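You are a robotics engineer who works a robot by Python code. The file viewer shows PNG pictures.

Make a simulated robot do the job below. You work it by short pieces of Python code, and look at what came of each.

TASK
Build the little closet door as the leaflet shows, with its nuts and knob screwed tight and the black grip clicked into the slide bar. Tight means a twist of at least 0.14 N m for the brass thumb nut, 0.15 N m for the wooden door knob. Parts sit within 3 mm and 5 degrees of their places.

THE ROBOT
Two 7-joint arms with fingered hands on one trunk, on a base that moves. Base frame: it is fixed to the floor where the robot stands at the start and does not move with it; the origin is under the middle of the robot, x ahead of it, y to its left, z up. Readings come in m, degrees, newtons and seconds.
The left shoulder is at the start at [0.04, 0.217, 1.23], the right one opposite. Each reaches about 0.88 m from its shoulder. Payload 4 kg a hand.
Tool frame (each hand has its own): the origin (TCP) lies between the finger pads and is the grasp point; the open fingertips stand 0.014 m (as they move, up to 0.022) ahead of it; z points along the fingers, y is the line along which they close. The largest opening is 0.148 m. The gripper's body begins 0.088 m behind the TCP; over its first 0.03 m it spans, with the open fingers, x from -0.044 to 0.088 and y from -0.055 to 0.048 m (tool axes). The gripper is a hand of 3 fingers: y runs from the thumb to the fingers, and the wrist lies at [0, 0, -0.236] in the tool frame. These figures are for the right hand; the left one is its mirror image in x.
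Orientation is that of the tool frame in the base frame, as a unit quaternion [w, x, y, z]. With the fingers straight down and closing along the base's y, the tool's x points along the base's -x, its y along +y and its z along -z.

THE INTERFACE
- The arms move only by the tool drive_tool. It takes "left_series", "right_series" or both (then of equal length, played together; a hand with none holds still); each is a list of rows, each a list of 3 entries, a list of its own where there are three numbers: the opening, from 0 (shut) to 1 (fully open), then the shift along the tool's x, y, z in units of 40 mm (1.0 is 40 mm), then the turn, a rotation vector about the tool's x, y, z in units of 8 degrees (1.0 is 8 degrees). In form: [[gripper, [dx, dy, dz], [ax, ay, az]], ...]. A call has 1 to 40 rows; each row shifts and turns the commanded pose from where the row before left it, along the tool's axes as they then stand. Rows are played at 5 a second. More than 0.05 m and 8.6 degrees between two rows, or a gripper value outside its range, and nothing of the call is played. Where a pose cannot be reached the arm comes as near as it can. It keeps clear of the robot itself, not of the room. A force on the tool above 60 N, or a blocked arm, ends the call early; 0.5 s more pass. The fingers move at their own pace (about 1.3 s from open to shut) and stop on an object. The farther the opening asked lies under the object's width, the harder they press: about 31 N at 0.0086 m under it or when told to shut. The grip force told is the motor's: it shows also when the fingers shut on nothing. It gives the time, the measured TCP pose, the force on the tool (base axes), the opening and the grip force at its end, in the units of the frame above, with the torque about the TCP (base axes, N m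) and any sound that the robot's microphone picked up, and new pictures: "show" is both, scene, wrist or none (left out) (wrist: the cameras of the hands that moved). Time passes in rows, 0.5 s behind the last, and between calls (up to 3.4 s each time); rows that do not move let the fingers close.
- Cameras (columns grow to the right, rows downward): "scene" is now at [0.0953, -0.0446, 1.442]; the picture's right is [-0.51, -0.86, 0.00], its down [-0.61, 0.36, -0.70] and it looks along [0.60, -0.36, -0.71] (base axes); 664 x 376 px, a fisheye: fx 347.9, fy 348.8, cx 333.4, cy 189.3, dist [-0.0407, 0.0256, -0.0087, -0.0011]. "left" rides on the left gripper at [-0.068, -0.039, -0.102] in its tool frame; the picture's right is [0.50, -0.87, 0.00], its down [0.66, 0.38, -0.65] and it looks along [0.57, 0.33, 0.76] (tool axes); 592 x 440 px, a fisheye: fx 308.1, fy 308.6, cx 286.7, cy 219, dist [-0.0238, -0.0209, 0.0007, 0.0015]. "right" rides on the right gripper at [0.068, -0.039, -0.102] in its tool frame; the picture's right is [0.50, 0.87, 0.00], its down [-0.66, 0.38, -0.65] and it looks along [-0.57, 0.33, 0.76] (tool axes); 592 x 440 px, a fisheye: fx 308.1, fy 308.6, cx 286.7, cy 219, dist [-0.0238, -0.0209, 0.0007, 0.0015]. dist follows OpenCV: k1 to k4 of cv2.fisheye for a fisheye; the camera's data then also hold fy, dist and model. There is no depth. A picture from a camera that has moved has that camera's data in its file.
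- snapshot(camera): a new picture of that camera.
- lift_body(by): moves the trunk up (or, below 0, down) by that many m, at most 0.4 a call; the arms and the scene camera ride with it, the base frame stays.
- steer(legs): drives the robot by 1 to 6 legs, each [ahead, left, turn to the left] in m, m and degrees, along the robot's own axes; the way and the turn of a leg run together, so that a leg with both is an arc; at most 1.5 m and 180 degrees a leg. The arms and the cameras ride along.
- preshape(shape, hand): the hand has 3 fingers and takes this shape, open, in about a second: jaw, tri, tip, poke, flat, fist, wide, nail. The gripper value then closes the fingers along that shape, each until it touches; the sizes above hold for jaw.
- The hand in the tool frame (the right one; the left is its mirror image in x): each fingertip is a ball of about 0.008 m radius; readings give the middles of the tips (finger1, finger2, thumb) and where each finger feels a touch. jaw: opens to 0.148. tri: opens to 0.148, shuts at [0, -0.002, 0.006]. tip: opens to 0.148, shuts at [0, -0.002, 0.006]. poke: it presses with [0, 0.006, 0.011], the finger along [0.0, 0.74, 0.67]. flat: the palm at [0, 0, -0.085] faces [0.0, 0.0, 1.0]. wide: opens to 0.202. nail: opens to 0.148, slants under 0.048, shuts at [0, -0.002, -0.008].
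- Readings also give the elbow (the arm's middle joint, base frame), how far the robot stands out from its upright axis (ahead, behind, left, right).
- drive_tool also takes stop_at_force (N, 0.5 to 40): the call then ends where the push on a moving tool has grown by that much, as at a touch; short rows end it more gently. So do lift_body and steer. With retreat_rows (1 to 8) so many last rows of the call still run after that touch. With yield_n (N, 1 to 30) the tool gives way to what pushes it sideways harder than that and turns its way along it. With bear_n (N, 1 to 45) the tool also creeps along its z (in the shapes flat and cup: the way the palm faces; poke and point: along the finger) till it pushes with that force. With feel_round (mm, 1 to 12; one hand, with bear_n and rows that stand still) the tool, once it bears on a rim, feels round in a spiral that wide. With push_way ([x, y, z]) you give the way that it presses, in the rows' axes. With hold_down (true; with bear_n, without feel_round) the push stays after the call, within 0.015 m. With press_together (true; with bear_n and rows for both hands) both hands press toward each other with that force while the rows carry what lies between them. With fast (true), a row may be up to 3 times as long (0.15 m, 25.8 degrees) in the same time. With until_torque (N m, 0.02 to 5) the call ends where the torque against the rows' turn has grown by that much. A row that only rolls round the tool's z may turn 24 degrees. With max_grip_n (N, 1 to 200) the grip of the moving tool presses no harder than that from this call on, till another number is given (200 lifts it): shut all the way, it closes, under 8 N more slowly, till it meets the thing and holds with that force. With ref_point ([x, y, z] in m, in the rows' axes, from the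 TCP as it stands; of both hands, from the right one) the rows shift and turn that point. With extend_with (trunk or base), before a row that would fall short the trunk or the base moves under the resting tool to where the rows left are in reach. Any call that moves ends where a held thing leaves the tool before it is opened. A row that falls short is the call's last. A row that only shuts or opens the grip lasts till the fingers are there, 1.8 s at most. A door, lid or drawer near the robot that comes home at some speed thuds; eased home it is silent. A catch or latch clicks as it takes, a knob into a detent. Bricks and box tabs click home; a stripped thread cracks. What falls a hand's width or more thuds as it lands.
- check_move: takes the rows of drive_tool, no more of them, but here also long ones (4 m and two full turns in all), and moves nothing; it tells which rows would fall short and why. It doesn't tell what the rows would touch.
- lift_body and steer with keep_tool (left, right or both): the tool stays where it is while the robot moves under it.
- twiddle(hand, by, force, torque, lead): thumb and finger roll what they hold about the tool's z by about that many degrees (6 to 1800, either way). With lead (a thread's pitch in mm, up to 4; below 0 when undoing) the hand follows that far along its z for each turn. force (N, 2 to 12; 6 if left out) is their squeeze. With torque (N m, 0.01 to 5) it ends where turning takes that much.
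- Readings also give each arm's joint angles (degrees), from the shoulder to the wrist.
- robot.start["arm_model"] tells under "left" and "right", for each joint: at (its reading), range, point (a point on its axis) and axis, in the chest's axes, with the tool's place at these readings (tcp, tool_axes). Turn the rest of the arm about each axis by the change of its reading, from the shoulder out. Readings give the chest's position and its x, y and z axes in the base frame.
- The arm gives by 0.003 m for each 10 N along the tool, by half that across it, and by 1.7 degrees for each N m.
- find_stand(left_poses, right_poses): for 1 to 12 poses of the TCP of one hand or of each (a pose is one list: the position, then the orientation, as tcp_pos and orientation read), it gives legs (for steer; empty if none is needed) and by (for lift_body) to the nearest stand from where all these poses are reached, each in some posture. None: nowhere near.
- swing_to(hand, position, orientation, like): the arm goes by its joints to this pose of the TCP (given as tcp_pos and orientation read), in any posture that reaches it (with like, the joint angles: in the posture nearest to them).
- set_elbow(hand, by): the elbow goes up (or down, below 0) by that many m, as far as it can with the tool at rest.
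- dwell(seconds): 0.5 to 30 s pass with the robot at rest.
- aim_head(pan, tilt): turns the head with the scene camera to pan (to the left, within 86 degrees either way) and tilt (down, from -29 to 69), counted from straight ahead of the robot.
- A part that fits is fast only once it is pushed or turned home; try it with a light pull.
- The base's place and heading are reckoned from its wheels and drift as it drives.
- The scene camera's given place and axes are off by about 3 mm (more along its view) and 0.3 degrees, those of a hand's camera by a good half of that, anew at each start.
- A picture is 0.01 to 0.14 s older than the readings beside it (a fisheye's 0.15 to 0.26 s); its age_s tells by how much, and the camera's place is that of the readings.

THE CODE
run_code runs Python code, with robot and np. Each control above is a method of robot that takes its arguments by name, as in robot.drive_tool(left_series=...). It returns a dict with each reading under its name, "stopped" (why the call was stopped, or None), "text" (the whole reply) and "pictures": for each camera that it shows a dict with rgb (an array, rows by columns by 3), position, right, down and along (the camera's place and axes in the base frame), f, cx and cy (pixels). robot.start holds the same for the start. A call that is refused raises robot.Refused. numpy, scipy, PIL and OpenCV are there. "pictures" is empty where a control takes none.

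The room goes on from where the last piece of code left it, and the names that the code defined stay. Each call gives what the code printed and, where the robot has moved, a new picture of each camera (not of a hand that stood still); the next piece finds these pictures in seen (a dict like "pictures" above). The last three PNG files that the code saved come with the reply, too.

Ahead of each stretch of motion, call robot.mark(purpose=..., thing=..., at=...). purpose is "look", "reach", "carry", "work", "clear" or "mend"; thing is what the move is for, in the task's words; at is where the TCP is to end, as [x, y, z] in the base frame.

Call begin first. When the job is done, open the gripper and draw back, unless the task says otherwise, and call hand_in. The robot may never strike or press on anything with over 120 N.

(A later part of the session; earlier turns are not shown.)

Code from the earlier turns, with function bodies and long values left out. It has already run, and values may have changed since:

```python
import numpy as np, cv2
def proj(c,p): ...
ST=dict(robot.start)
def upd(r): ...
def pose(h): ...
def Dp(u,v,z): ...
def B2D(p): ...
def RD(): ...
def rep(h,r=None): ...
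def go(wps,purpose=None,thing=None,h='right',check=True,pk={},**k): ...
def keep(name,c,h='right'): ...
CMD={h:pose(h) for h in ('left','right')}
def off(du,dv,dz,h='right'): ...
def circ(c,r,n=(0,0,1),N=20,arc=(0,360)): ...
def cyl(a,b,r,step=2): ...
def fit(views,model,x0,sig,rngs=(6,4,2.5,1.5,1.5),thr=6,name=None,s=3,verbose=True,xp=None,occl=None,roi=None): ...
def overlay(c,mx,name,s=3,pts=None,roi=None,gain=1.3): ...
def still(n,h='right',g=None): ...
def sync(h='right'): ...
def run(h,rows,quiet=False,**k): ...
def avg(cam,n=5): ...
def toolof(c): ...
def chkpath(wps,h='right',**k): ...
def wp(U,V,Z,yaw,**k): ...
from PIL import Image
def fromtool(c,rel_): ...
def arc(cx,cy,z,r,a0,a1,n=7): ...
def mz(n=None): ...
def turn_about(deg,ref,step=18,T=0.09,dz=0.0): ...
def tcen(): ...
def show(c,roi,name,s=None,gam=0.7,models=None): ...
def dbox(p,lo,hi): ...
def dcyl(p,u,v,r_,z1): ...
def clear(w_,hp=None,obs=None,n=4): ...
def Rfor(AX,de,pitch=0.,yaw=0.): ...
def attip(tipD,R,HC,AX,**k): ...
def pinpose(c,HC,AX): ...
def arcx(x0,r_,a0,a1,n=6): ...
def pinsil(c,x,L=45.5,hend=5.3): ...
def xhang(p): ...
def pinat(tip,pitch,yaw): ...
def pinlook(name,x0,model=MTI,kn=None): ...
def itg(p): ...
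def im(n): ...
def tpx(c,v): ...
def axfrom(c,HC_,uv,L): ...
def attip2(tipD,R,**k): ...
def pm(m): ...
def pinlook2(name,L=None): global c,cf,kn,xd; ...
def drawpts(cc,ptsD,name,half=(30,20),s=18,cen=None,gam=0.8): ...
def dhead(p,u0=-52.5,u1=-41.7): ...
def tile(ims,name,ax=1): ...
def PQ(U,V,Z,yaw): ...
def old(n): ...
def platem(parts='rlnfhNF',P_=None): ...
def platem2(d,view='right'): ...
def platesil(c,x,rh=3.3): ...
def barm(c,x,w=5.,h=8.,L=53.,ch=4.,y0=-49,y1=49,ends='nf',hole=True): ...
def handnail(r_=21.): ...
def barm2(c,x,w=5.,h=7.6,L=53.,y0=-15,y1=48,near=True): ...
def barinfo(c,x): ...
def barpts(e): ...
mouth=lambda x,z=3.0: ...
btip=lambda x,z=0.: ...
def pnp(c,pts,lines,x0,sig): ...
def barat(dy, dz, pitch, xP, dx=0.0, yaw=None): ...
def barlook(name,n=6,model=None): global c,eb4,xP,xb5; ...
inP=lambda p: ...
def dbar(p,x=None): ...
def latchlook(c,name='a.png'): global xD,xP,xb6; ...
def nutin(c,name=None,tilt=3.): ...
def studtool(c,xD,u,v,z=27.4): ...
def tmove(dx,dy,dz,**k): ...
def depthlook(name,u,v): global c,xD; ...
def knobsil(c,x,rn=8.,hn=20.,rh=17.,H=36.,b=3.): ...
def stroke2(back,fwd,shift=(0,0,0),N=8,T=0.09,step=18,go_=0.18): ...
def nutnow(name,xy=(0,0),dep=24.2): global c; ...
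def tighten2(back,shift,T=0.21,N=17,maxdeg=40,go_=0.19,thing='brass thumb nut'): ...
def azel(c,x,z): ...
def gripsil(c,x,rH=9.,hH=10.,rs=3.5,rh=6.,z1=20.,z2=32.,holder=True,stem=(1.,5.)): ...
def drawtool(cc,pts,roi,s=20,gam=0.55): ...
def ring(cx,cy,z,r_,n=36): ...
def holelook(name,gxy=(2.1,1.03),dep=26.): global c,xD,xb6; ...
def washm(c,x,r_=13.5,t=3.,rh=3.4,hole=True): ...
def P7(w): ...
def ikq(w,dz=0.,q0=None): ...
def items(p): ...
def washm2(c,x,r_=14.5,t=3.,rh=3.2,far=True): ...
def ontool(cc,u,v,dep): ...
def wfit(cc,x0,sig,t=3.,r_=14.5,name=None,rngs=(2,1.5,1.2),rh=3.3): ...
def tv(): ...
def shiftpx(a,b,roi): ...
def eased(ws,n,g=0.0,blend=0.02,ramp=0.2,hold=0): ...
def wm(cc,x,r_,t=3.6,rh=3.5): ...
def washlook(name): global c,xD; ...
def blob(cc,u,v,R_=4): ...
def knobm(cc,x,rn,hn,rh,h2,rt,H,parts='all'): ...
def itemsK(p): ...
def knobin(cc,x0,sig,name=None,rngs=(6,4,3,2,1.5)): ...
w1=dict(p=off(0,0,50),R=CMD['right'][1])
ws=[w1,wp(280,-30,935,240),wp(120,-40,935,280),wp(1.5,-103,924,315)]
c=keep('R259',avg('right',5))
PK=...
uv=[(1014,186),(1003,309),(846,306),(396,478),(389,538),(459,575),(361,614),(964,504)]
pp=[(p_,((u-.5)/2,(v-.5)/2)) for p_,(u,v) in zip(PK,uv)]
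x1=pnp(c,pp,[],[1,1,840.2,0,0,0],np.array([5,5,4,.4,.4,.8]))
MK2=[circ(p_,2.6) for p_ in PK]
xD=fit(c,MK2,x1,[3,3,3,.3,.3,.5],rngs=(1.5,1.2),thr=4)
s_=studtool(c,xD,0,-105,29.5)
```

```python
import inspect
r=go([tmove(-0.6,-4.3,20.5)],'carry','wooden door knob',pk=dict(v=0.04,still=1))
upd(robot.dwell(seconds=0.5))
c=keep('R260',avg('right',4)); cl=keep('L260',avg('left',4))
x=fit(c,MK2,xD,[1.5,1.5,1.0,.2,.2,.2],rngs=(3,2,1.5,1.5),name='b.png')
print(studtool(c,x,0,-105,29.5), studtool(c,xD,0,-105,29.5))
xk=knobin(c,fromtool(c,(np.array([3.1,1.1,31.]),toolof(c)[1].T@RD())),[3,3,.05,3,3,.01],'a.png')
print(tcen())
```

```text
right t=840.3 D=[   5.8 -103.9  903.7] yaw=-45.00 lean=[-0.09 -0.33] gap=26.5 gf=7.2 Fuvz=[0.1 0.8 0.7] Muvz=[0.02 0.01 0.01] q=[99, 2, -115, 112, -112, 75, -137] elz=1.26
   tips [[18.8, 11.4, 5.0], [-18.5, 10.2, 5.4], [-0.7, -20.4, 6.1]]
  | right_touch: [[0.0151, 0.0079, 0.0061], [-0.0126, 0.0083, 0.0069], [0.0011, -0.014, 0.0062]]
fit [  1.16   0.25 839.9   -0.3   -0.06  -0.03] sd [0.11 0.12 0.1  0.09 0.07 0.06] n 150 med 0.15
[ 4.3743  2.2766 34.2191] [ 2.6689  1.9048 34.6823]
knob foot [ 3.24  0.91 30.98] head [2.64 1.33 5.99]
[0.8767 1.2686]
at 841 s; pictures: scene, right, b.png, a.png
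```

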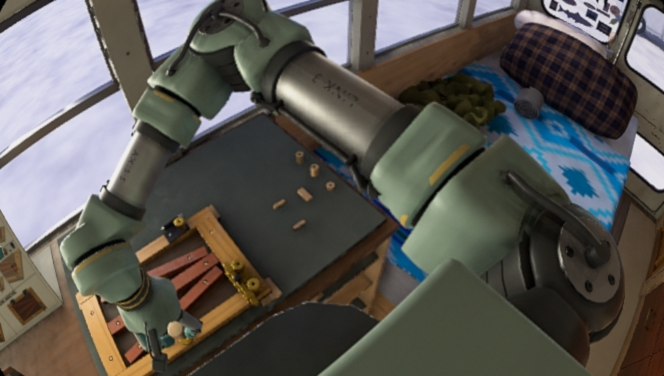

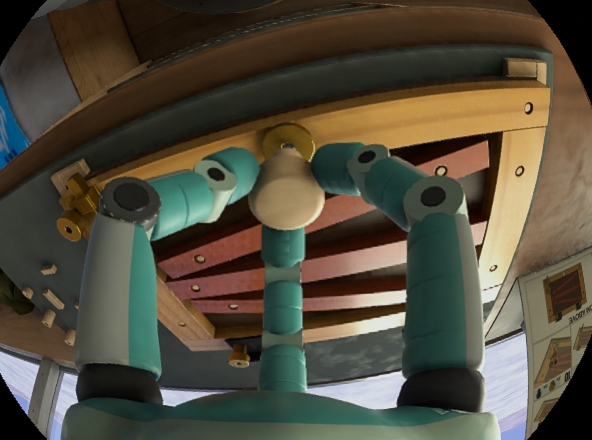

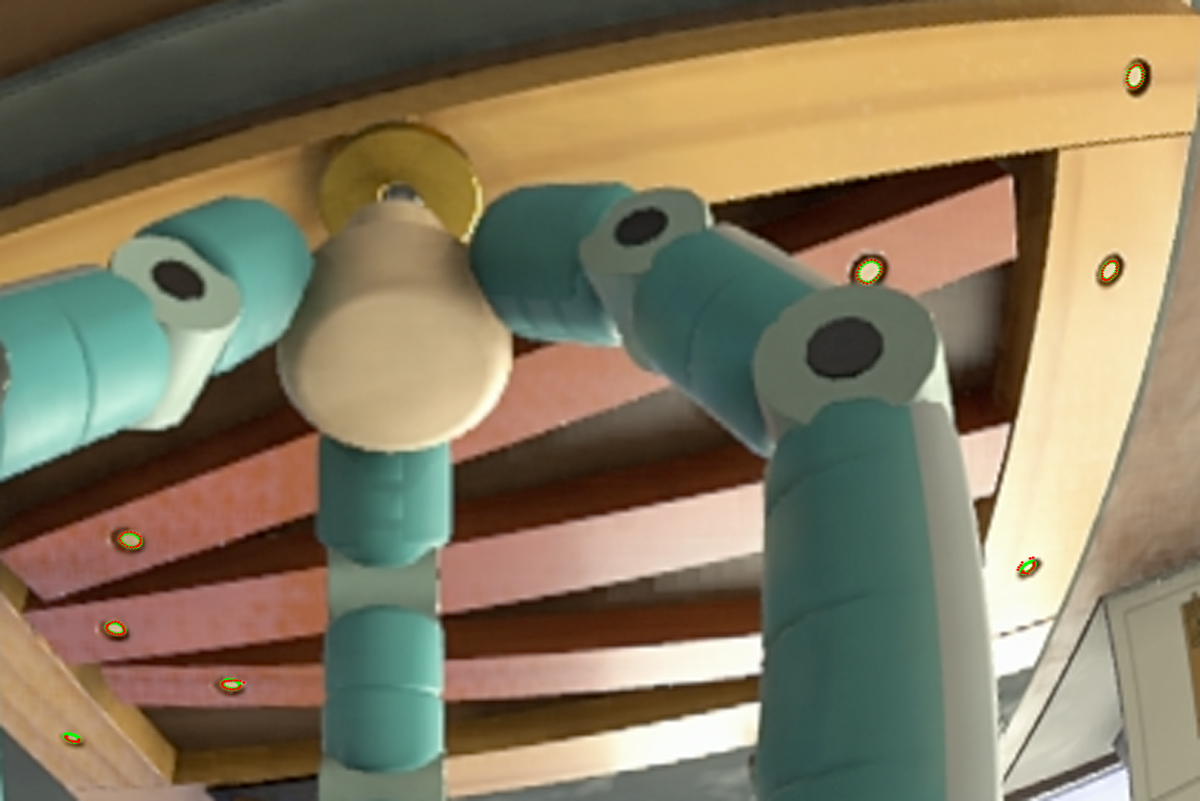

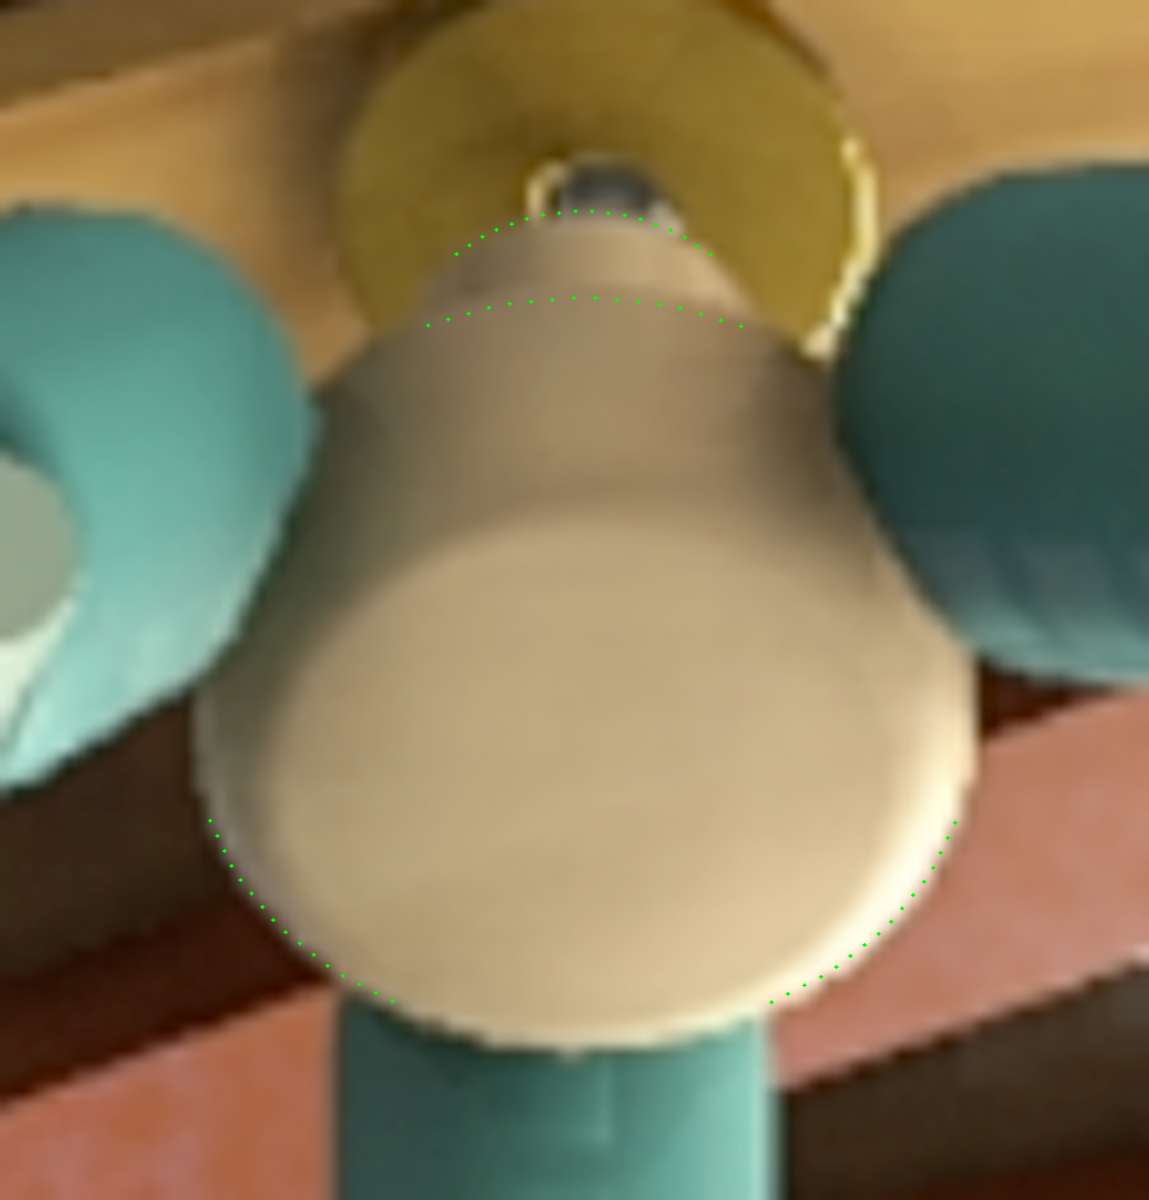

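```python
mst=arc(0,-105,17.6,3.0,0,360,12)
wm=arc(0,-105,17.8,15.0,0,360,24)
overlay(c,[(mst+wm,x)],'a.png',s=8)
from PIL import Image
uv=proj(cl,Dp(0,-105,870)[None] if np.ndim(Dp(0,-105,870))==1 else Dp(0,-105,870))[0]; print(uv)
u0,v0=int(uv[0]),int(uv[1])
Image.fromarray(cl['rgb'].astype(np.uint8)).crop((u0-50,v0-50,u0+50,v0+40)).resize((1000,900),Image.BICUBIC).save('b.png')
```

```text
[224.5786 101.1956]
at 841 s; pictures: a.png, b.png
```

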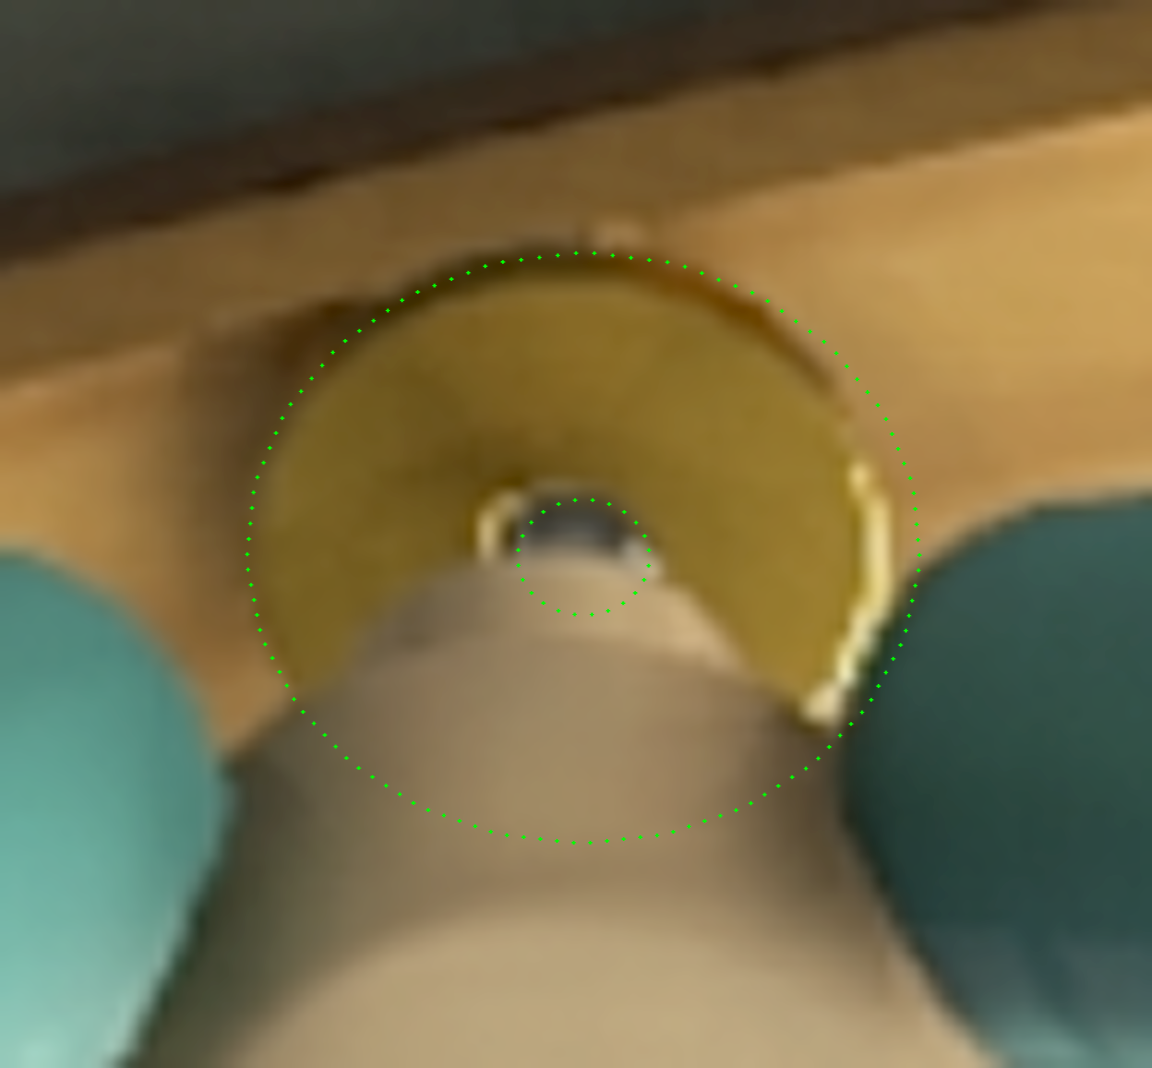

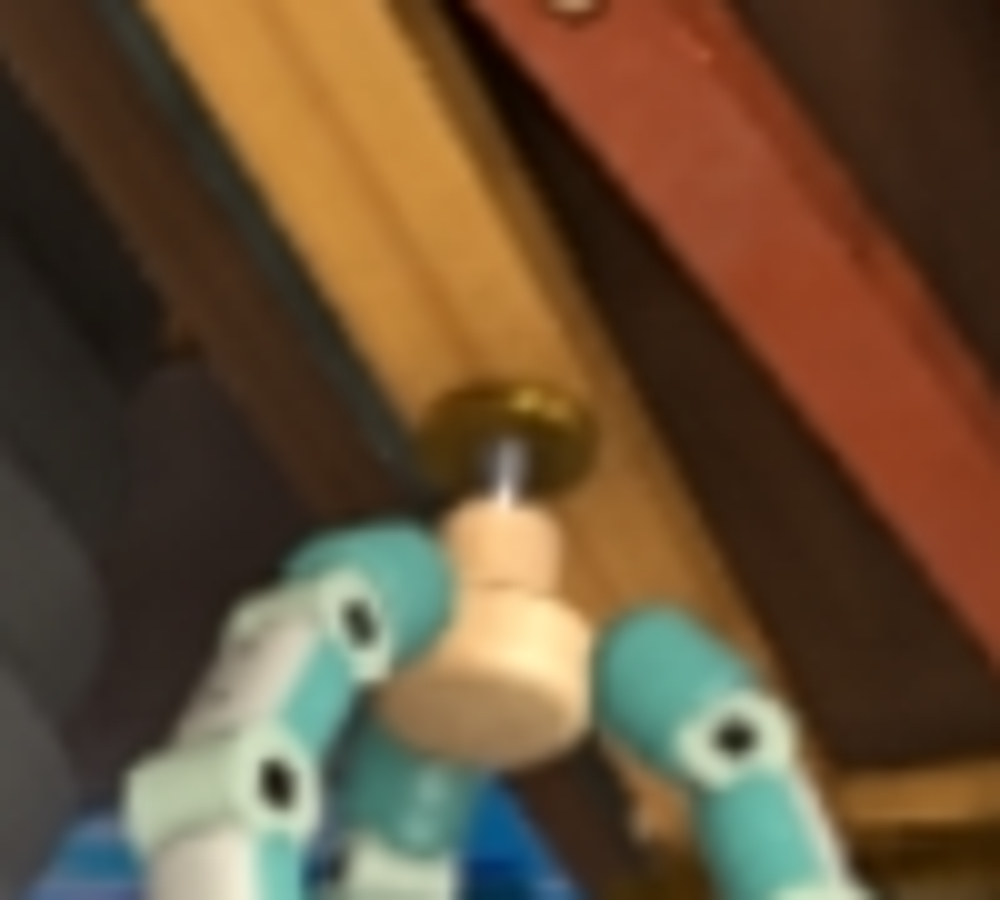

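```python
print((RD().T@pose('right')[1]).round(2))
r=go([tmove(0.5,1.1,1.5),dict(tmove(0.5,1.1,14.5))],'carry','wooden door knob',pk=dict(v=0.012),stop_at_force=3)
upd(robot.dwell(seconds=0.5)); sync(); rep('right',ST) if False else None
print(B2D(pose('right')[0]).round(1),(RD().T@np.array(ST['right_ft_force'])).round(1),tcen())
c=keep('R261',avg('right',4)); cl=keep('L261',avg('left',4))
Image.fromarray(cl['rgb'].astype(np.uint8)).crop((u0-50,v0-50,u0+50,v0+40)).resize((1000,900),Image.BICUBIC).save('b.png')
show(c,(220,110,350,240),'a.png')
```

```text
[[-0.71 -0.71 -0.  ]
 [-0.71  0.71 -0.01]
 [ 0.01 -0.   -1.  ]]
right t=843.0 D=[   5.1 -103.3  893.7] yaw=-45.00 lean=[-0.09 -0.33] gap=25.9 gf=9.5 Fuvz=[-0.7  0.1  1.4] Muvz=[-0.01  0.03  0.01] q=[98, 2, -116, 112, -113, 74, -137] elz=1.26
   tips [[18.9, 9.4, 4.9], [-15.2, 8.8, 4.6], [-0.7, -18.3, 4.9]]
  STOPPED: stopped in row 8 (right hand): the force on the tool changed by as much as was asked; the commanded pose now lies on the row's line, as far along as the tool got
  | right_touch: [[0.0141, 0.0085, 0.0048], [-0.0118, 0.0079, 0.0052], [0.0016, -0.0143, 0.0052]]
  | stopped in row 8 (right hand): the force on the tool changed by as much as was asked; the commanded pose now lies on the row's line, as far along as the tool got
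[   5.  -103.3  893.8] [-1.8  0.3  0.3] [1.15  0.822]
a.png origin 220 110 scale 9.23076923076923
at 844 s; pictures: scene, right, b.png, a.png
```

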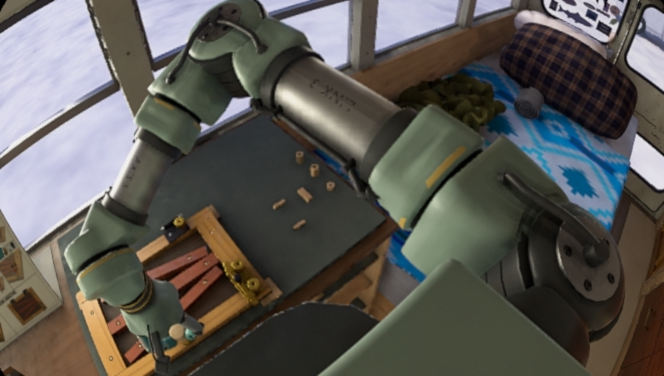

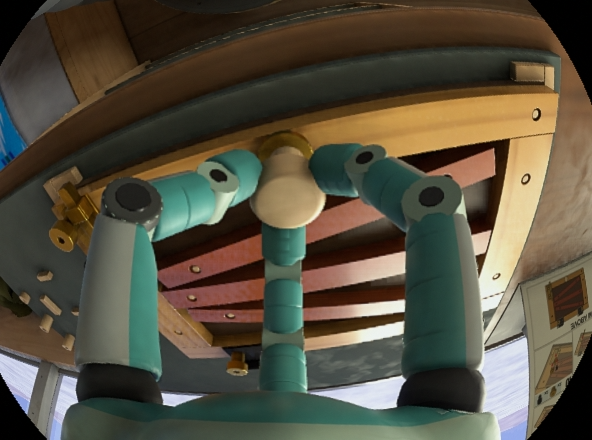

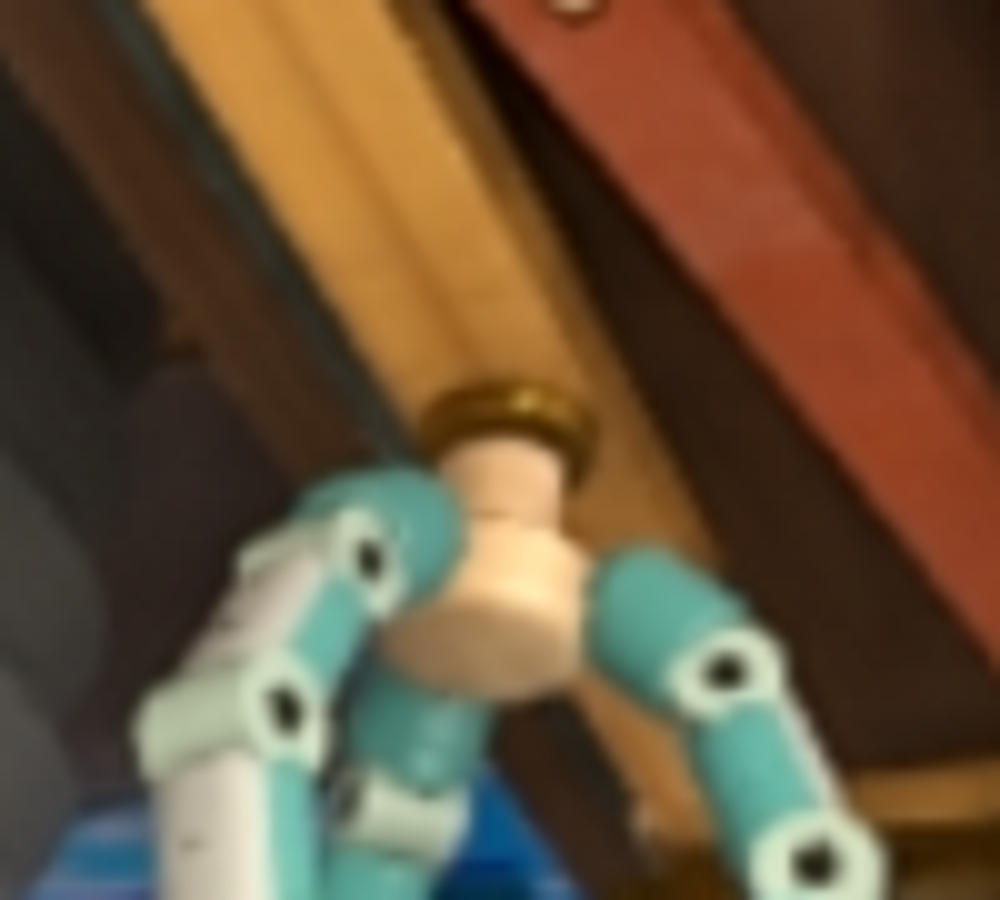

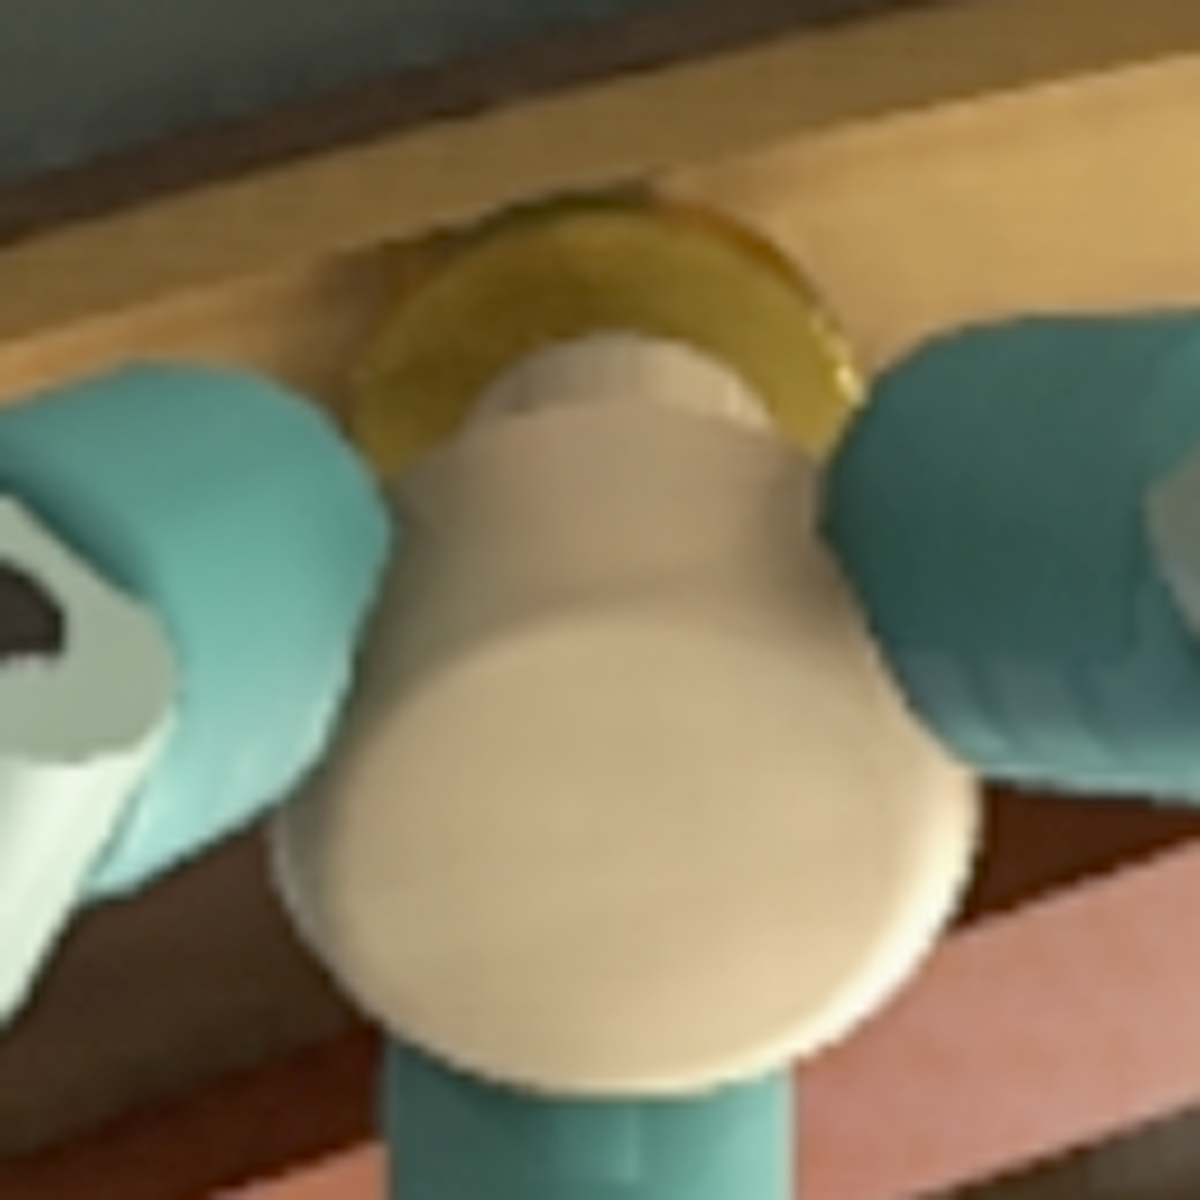

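```python
robot.mark(purpose='work',thing='wooden door knob',at=[float(x) for x in CMD['right'][0]])
r=turn_about(295,(1.2,1.0),dz=0.5)
print(tcen(),mz()); tv()
c=keep('R262',avg('right',4))
xk=knobin(c,fromtool(c,(np.array([3.0,1.0,31.]),toolof(c)[1].T@RD())),[3,3,.5,3,3,.01],'a.png')
```

```text
right t=847.9 D=[   2.5 -104.1  893.3] yaw=19.99 lean=[-0.11 -0.03] gap=24.8 gf=7.1 Fuvz=[-0.3  0.   0.6] Muvz=[-0.01 -0.   -0.02] q=[73, 7, -89, 111, -146, 117, 134] elz=1.11
   tips [[18.3, 10.0, 5.3], [-15.8, 8.8, 5.6], [-0.7, -18.3, 4.9]]
  | right_touch: [[0.0146, 0.0075, 0.0057], [-0.0125, 0.0079, 0.0058], [0.0006, -0.0145, 0.0061]]
[0.9472 0.7336] -0.02
  rho20.9 z  5.3 in 4.4 dn 0.4 |  rho18.1 z  5.6 in 3.3 dn 0.2 |  rho18.3 z  4.9 in 3.8 dn 1.2 |
knob foot [ 4.29  0.71 30.64] head [3.96 0.74 5.64]
at 848 s; pictures: scene, right, a.png
```

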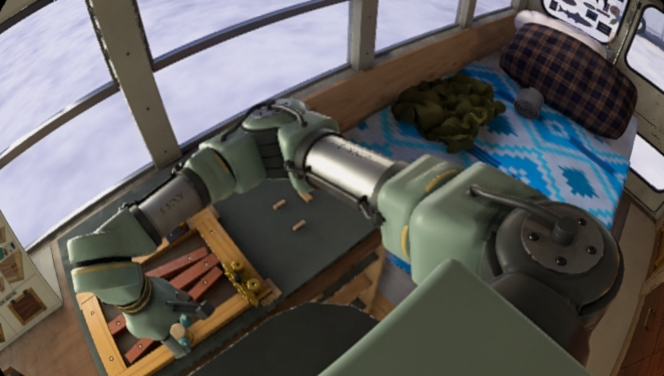

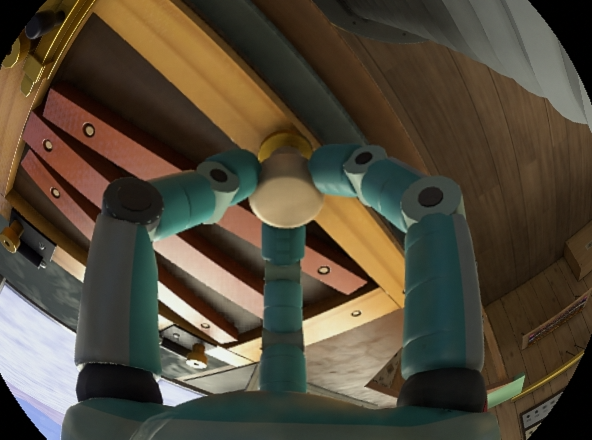

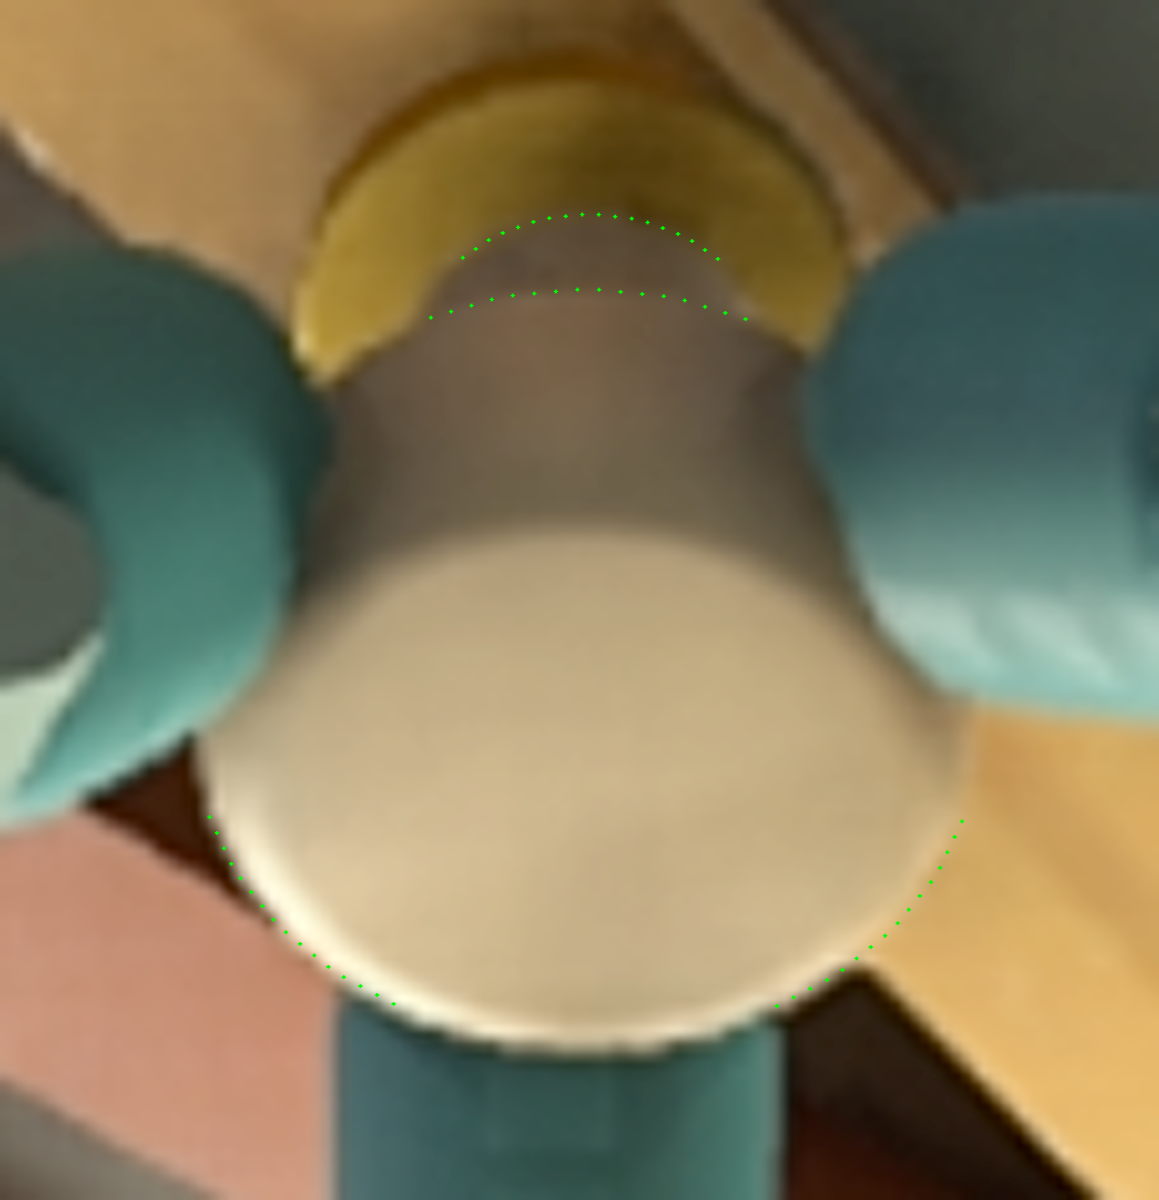

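```python
robot.mark(purpose='work',thing='wooden door knob',at=[float(x) for x in CMD['right'][0]])
r=stroke2(300,300,shift=(1.0,0.7,0.9),N=8,T=0.09,go_=0.28)
c=keep('R263',avg('right',4))
xk=knobin(c,fromtool(c,(np.array([2.5,0.3,31.]),toolof(c)[1].T@RD())),[3,3,1,3,3,.01],'a.png')
```

```text
closed at [   3.2 -104.8  891.8] centre [1.  1.4] F [-0.1  0.4  0.7] q7 -137.5
t=857.7 turned 300 Mz 0.03 centre [-0.4  1.4]
right t=857.7 D=[   3.  -104.3  891.5] yaw=19.53 lean=[-0.08 -0.14] gap=27.8 gf=8.3 Fuvz=[-1.5  0.1  0. ] Muvz=[0.03 0.01 0.03] q=[73, 7, -90, 111, -145, 116, 136] elz=1.12
   tips [[17.7, 11.4, 5.0], [-18.6, 10.3, 5.5], [-0.2, -19.8, 5.3]]
  | right_touch: [[0.0125, 0.009, 0.0063], [-0.0139, 0.0079, 0.0064], [0.0, -0.0136, 0.0057]]
knob foot [ 2.97  0.43 30.17] head [2.81 0.61 5.17]
at 858 s; pictures: scene, right, a.png
```

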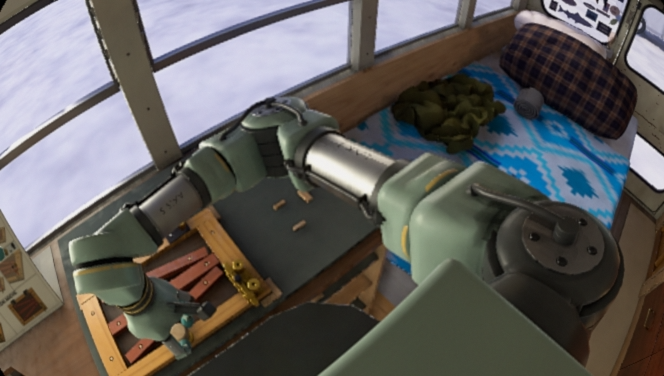

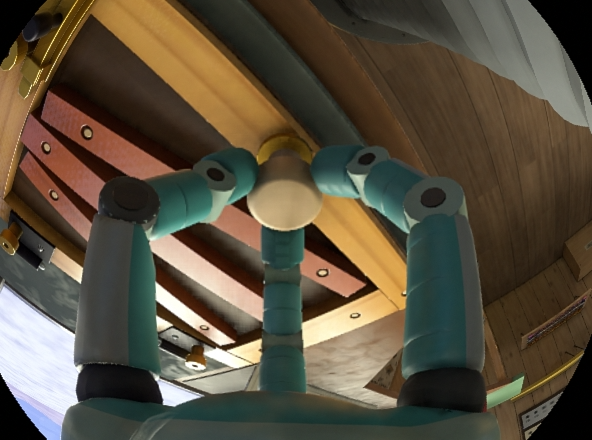

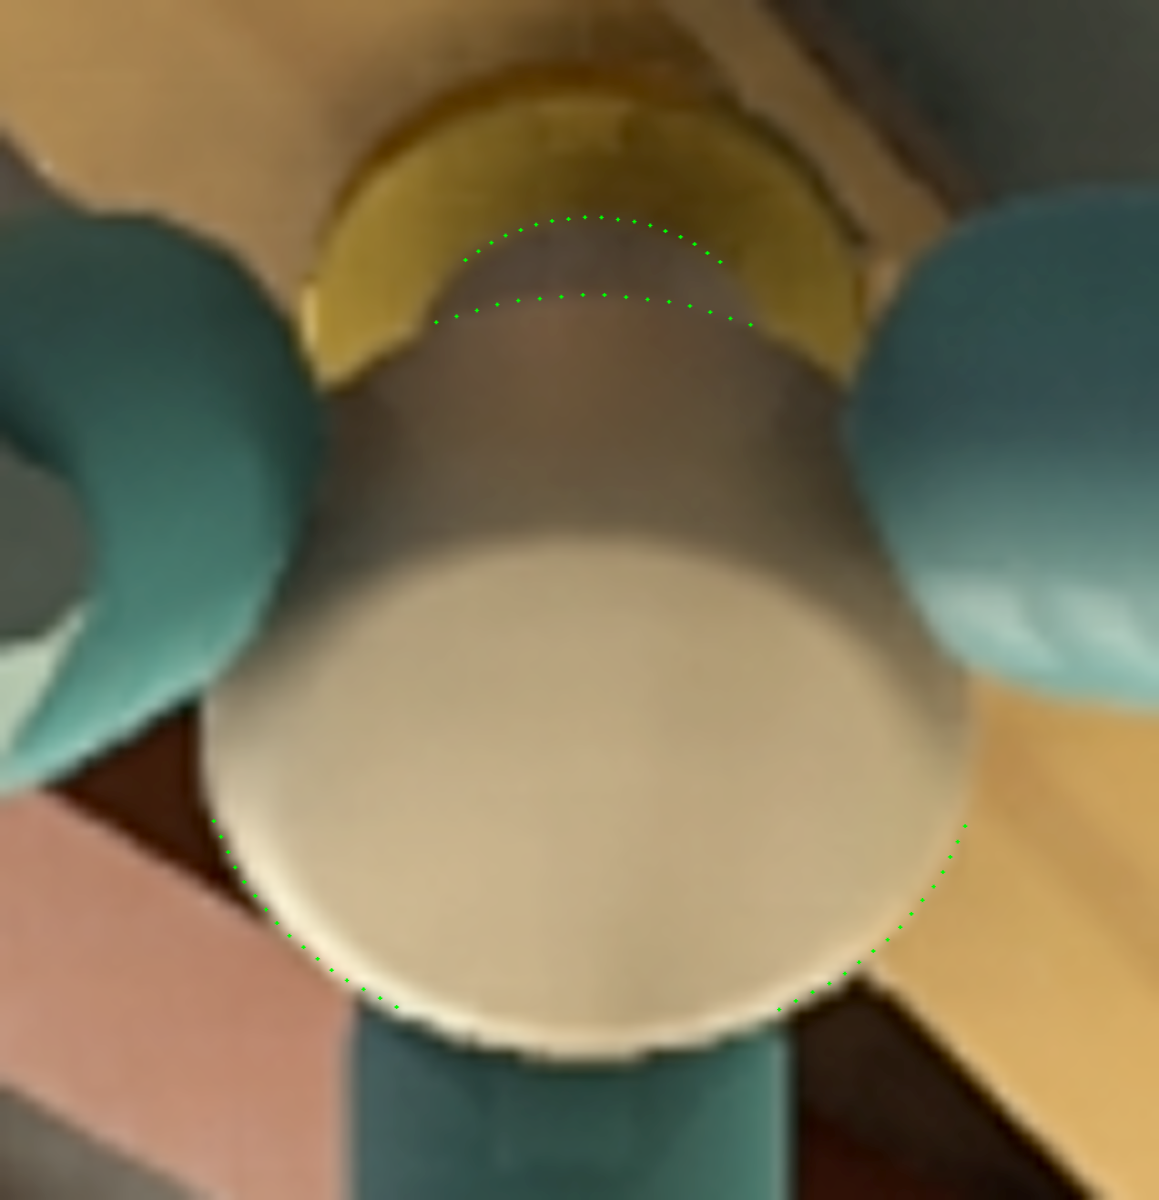

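```python
tot=595
for k in range(2):
    r=stroke2(300,300,shift=(0,0,0.6),N=8,T=0.09,go_=0.28)
    if r['stopped']: break
    tot+=300
c=keep('R264',avg('right',4)); print(tot)
xk=knobin(c,fromtool(c,(np.array([2.5,0.3,30.5]),toolof(c)[1].T@RD())),[3,3,1,3,3,.01],'a.png')
```

```text
closed at [   2.5 -104.5  892.4] centre [1.8 1.1] F [-0.   0.8 -1.2] q7 -137.0
t=867.5 turned 301 Mz 0.01 centre [0.5 1. ]
right t=867.5 D=[   3.4 -104.1  892.7] yaw=19.30 lean=[0.08 0.14] gap=28.1 gf=7.9 Fuvz=[-4.2  0.   0.8] Muvz=[-0.01  0.02  0.01] q=[74, 7, -90, 112, -144, 116, 136] elz=1.12
   tips [[19.1, 11.1, 5.0], [-17.6, 11.6, 6.3], [-0.2, -19.8, 5.3]]
  | right_touch: [[0.0142, 0.0082, 0.0065], [-0.0125, 0.0094, 0.0068], [0.0002, -0.0144, 0.0057]]
closed at [   3.4 -104.2  891.1] centre [1.5 1.6] F [ 1.5 -0.5 -0.7] q7 -137.4
t=877.7 turned 300 Mz 0.01 centre [0.3 1.4]
right t=877.7 D=[   4.2 -103.5  890.7] yaw=19.64 lean=[-0.08 -0.14] gap=25.7 gf=7.5 Fuvz=[ 2.3  1.9 -0.4] Muvz=[ 0.02 -0.01  0.01] q=[74, 7, -90, 111, -143, 114, 137] elz=1.12
   tips [[18.9, 10.4, 4.9], [-18.2, 9.9, 5.1], [-0.2, -19.1, 6.1]]
  | right_touch: [[0.0135, 0.0088, 0.0057], [-0.0136, 0.0074, 0.0052], [-0.0002, -0.0138, 0.0064]]
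1195
knob foot [-0.89  2.47 31.64] head [2.67 1.51 6.91]
at 878 s; pictures: scene, a.png
```

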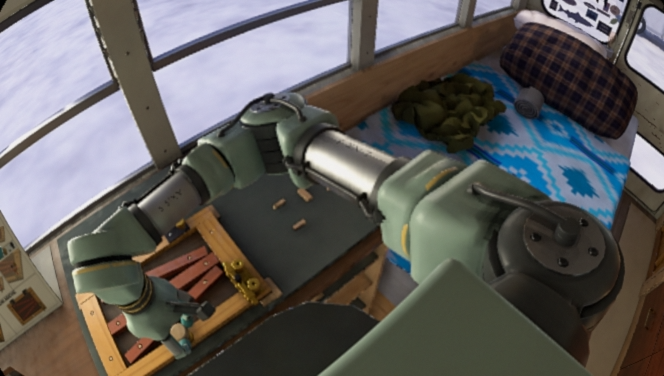

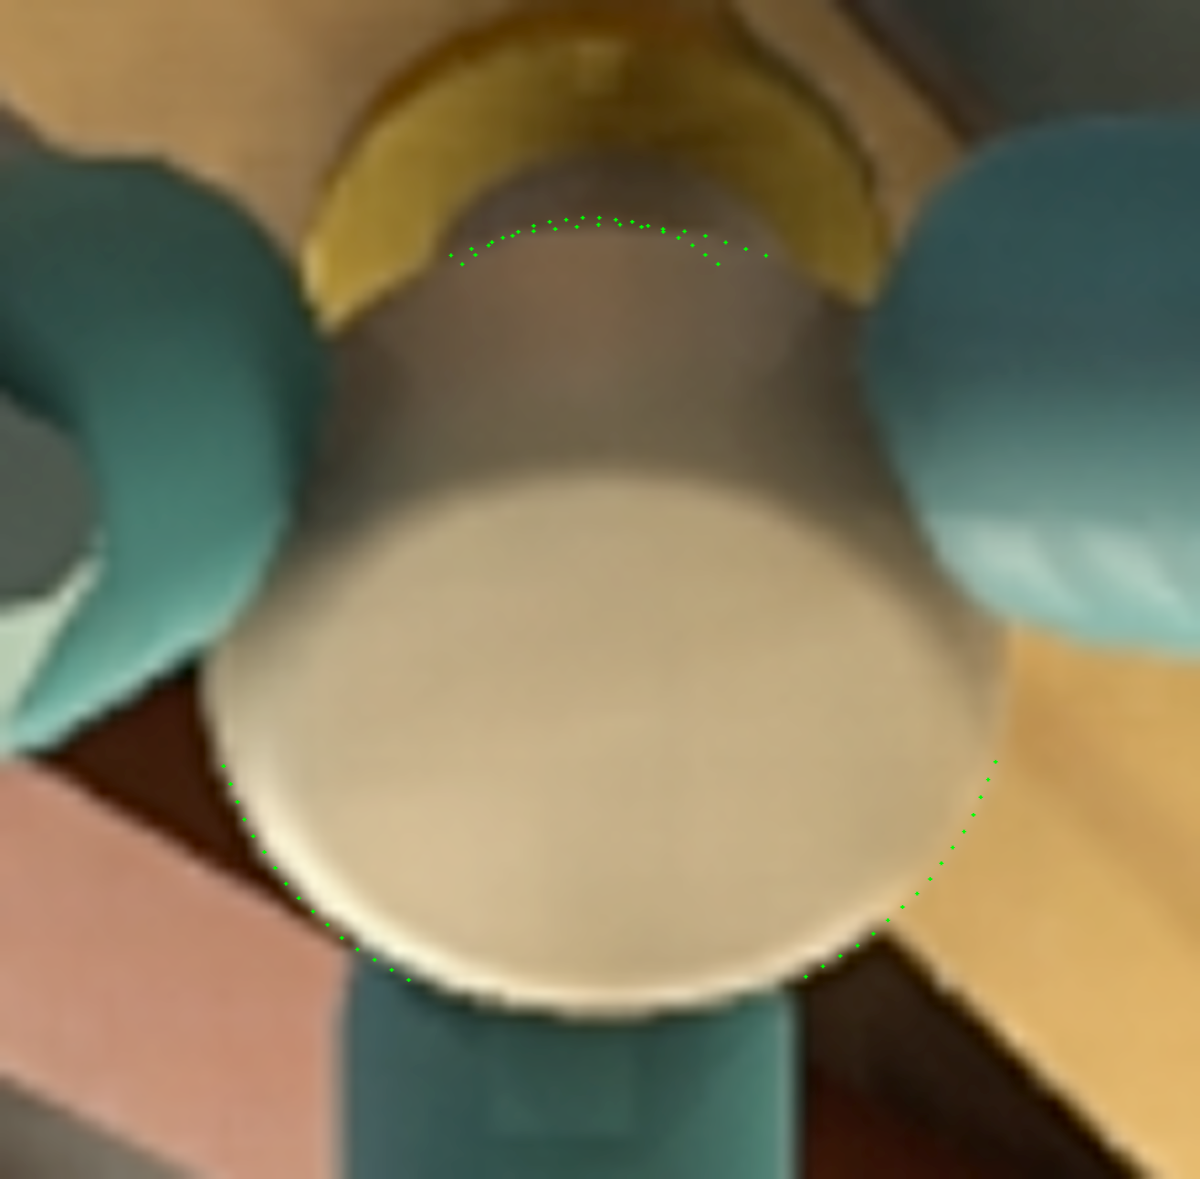

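```python
r=stroke2(300,300,shift=(0,0,0.7),N=8,T=0.09,go_=0.28)
c=keep('R265',avg('right',4)); cl=keep('L265',avg('left',4))
show(c,(220,110,350,240),'a.png')
Image.fromarray(cl['rgb'].astype(np.uint8)).crop((u0-50,v0-50,u0+50,v0+40)).resize((1000,900),Image.BICUBIC).save('b.png')
```

```text
closed at [   3.4 -104.1  891.3] centre [0.4 0.6] F [-0.2 -0.4  0.1] q7 -137.0
t=888.0 turned 300 Mz 0.09 centre [1.3 0.1]
right t=888.0 D=[   2.9 -104.   891.3] yaw=19.99 lean=[-0.08 -0.14] gap=26.1 gf=8.1 Fuvz=[-0.7  0.1  1.5] Muvz=[0.01 0.03 0.09] q=[75, 7, -91, 111, -142, 113, 137] elz=1.13
   tips [[19.1, 10.3, 5.2], [-16.8, 10.2, 5.9], [-0.2, -20.3, 6.0]]
  | right_touch: [[0.0148, 0.0072, 0.0055], [-0.0116, 0.0081, 0.0062], [0.0008, -0.0151, 0.0067]]
a.png origin 220 110 scale 9.23076923076923
at 888 s; pictures: scene, a.png, b.png
```

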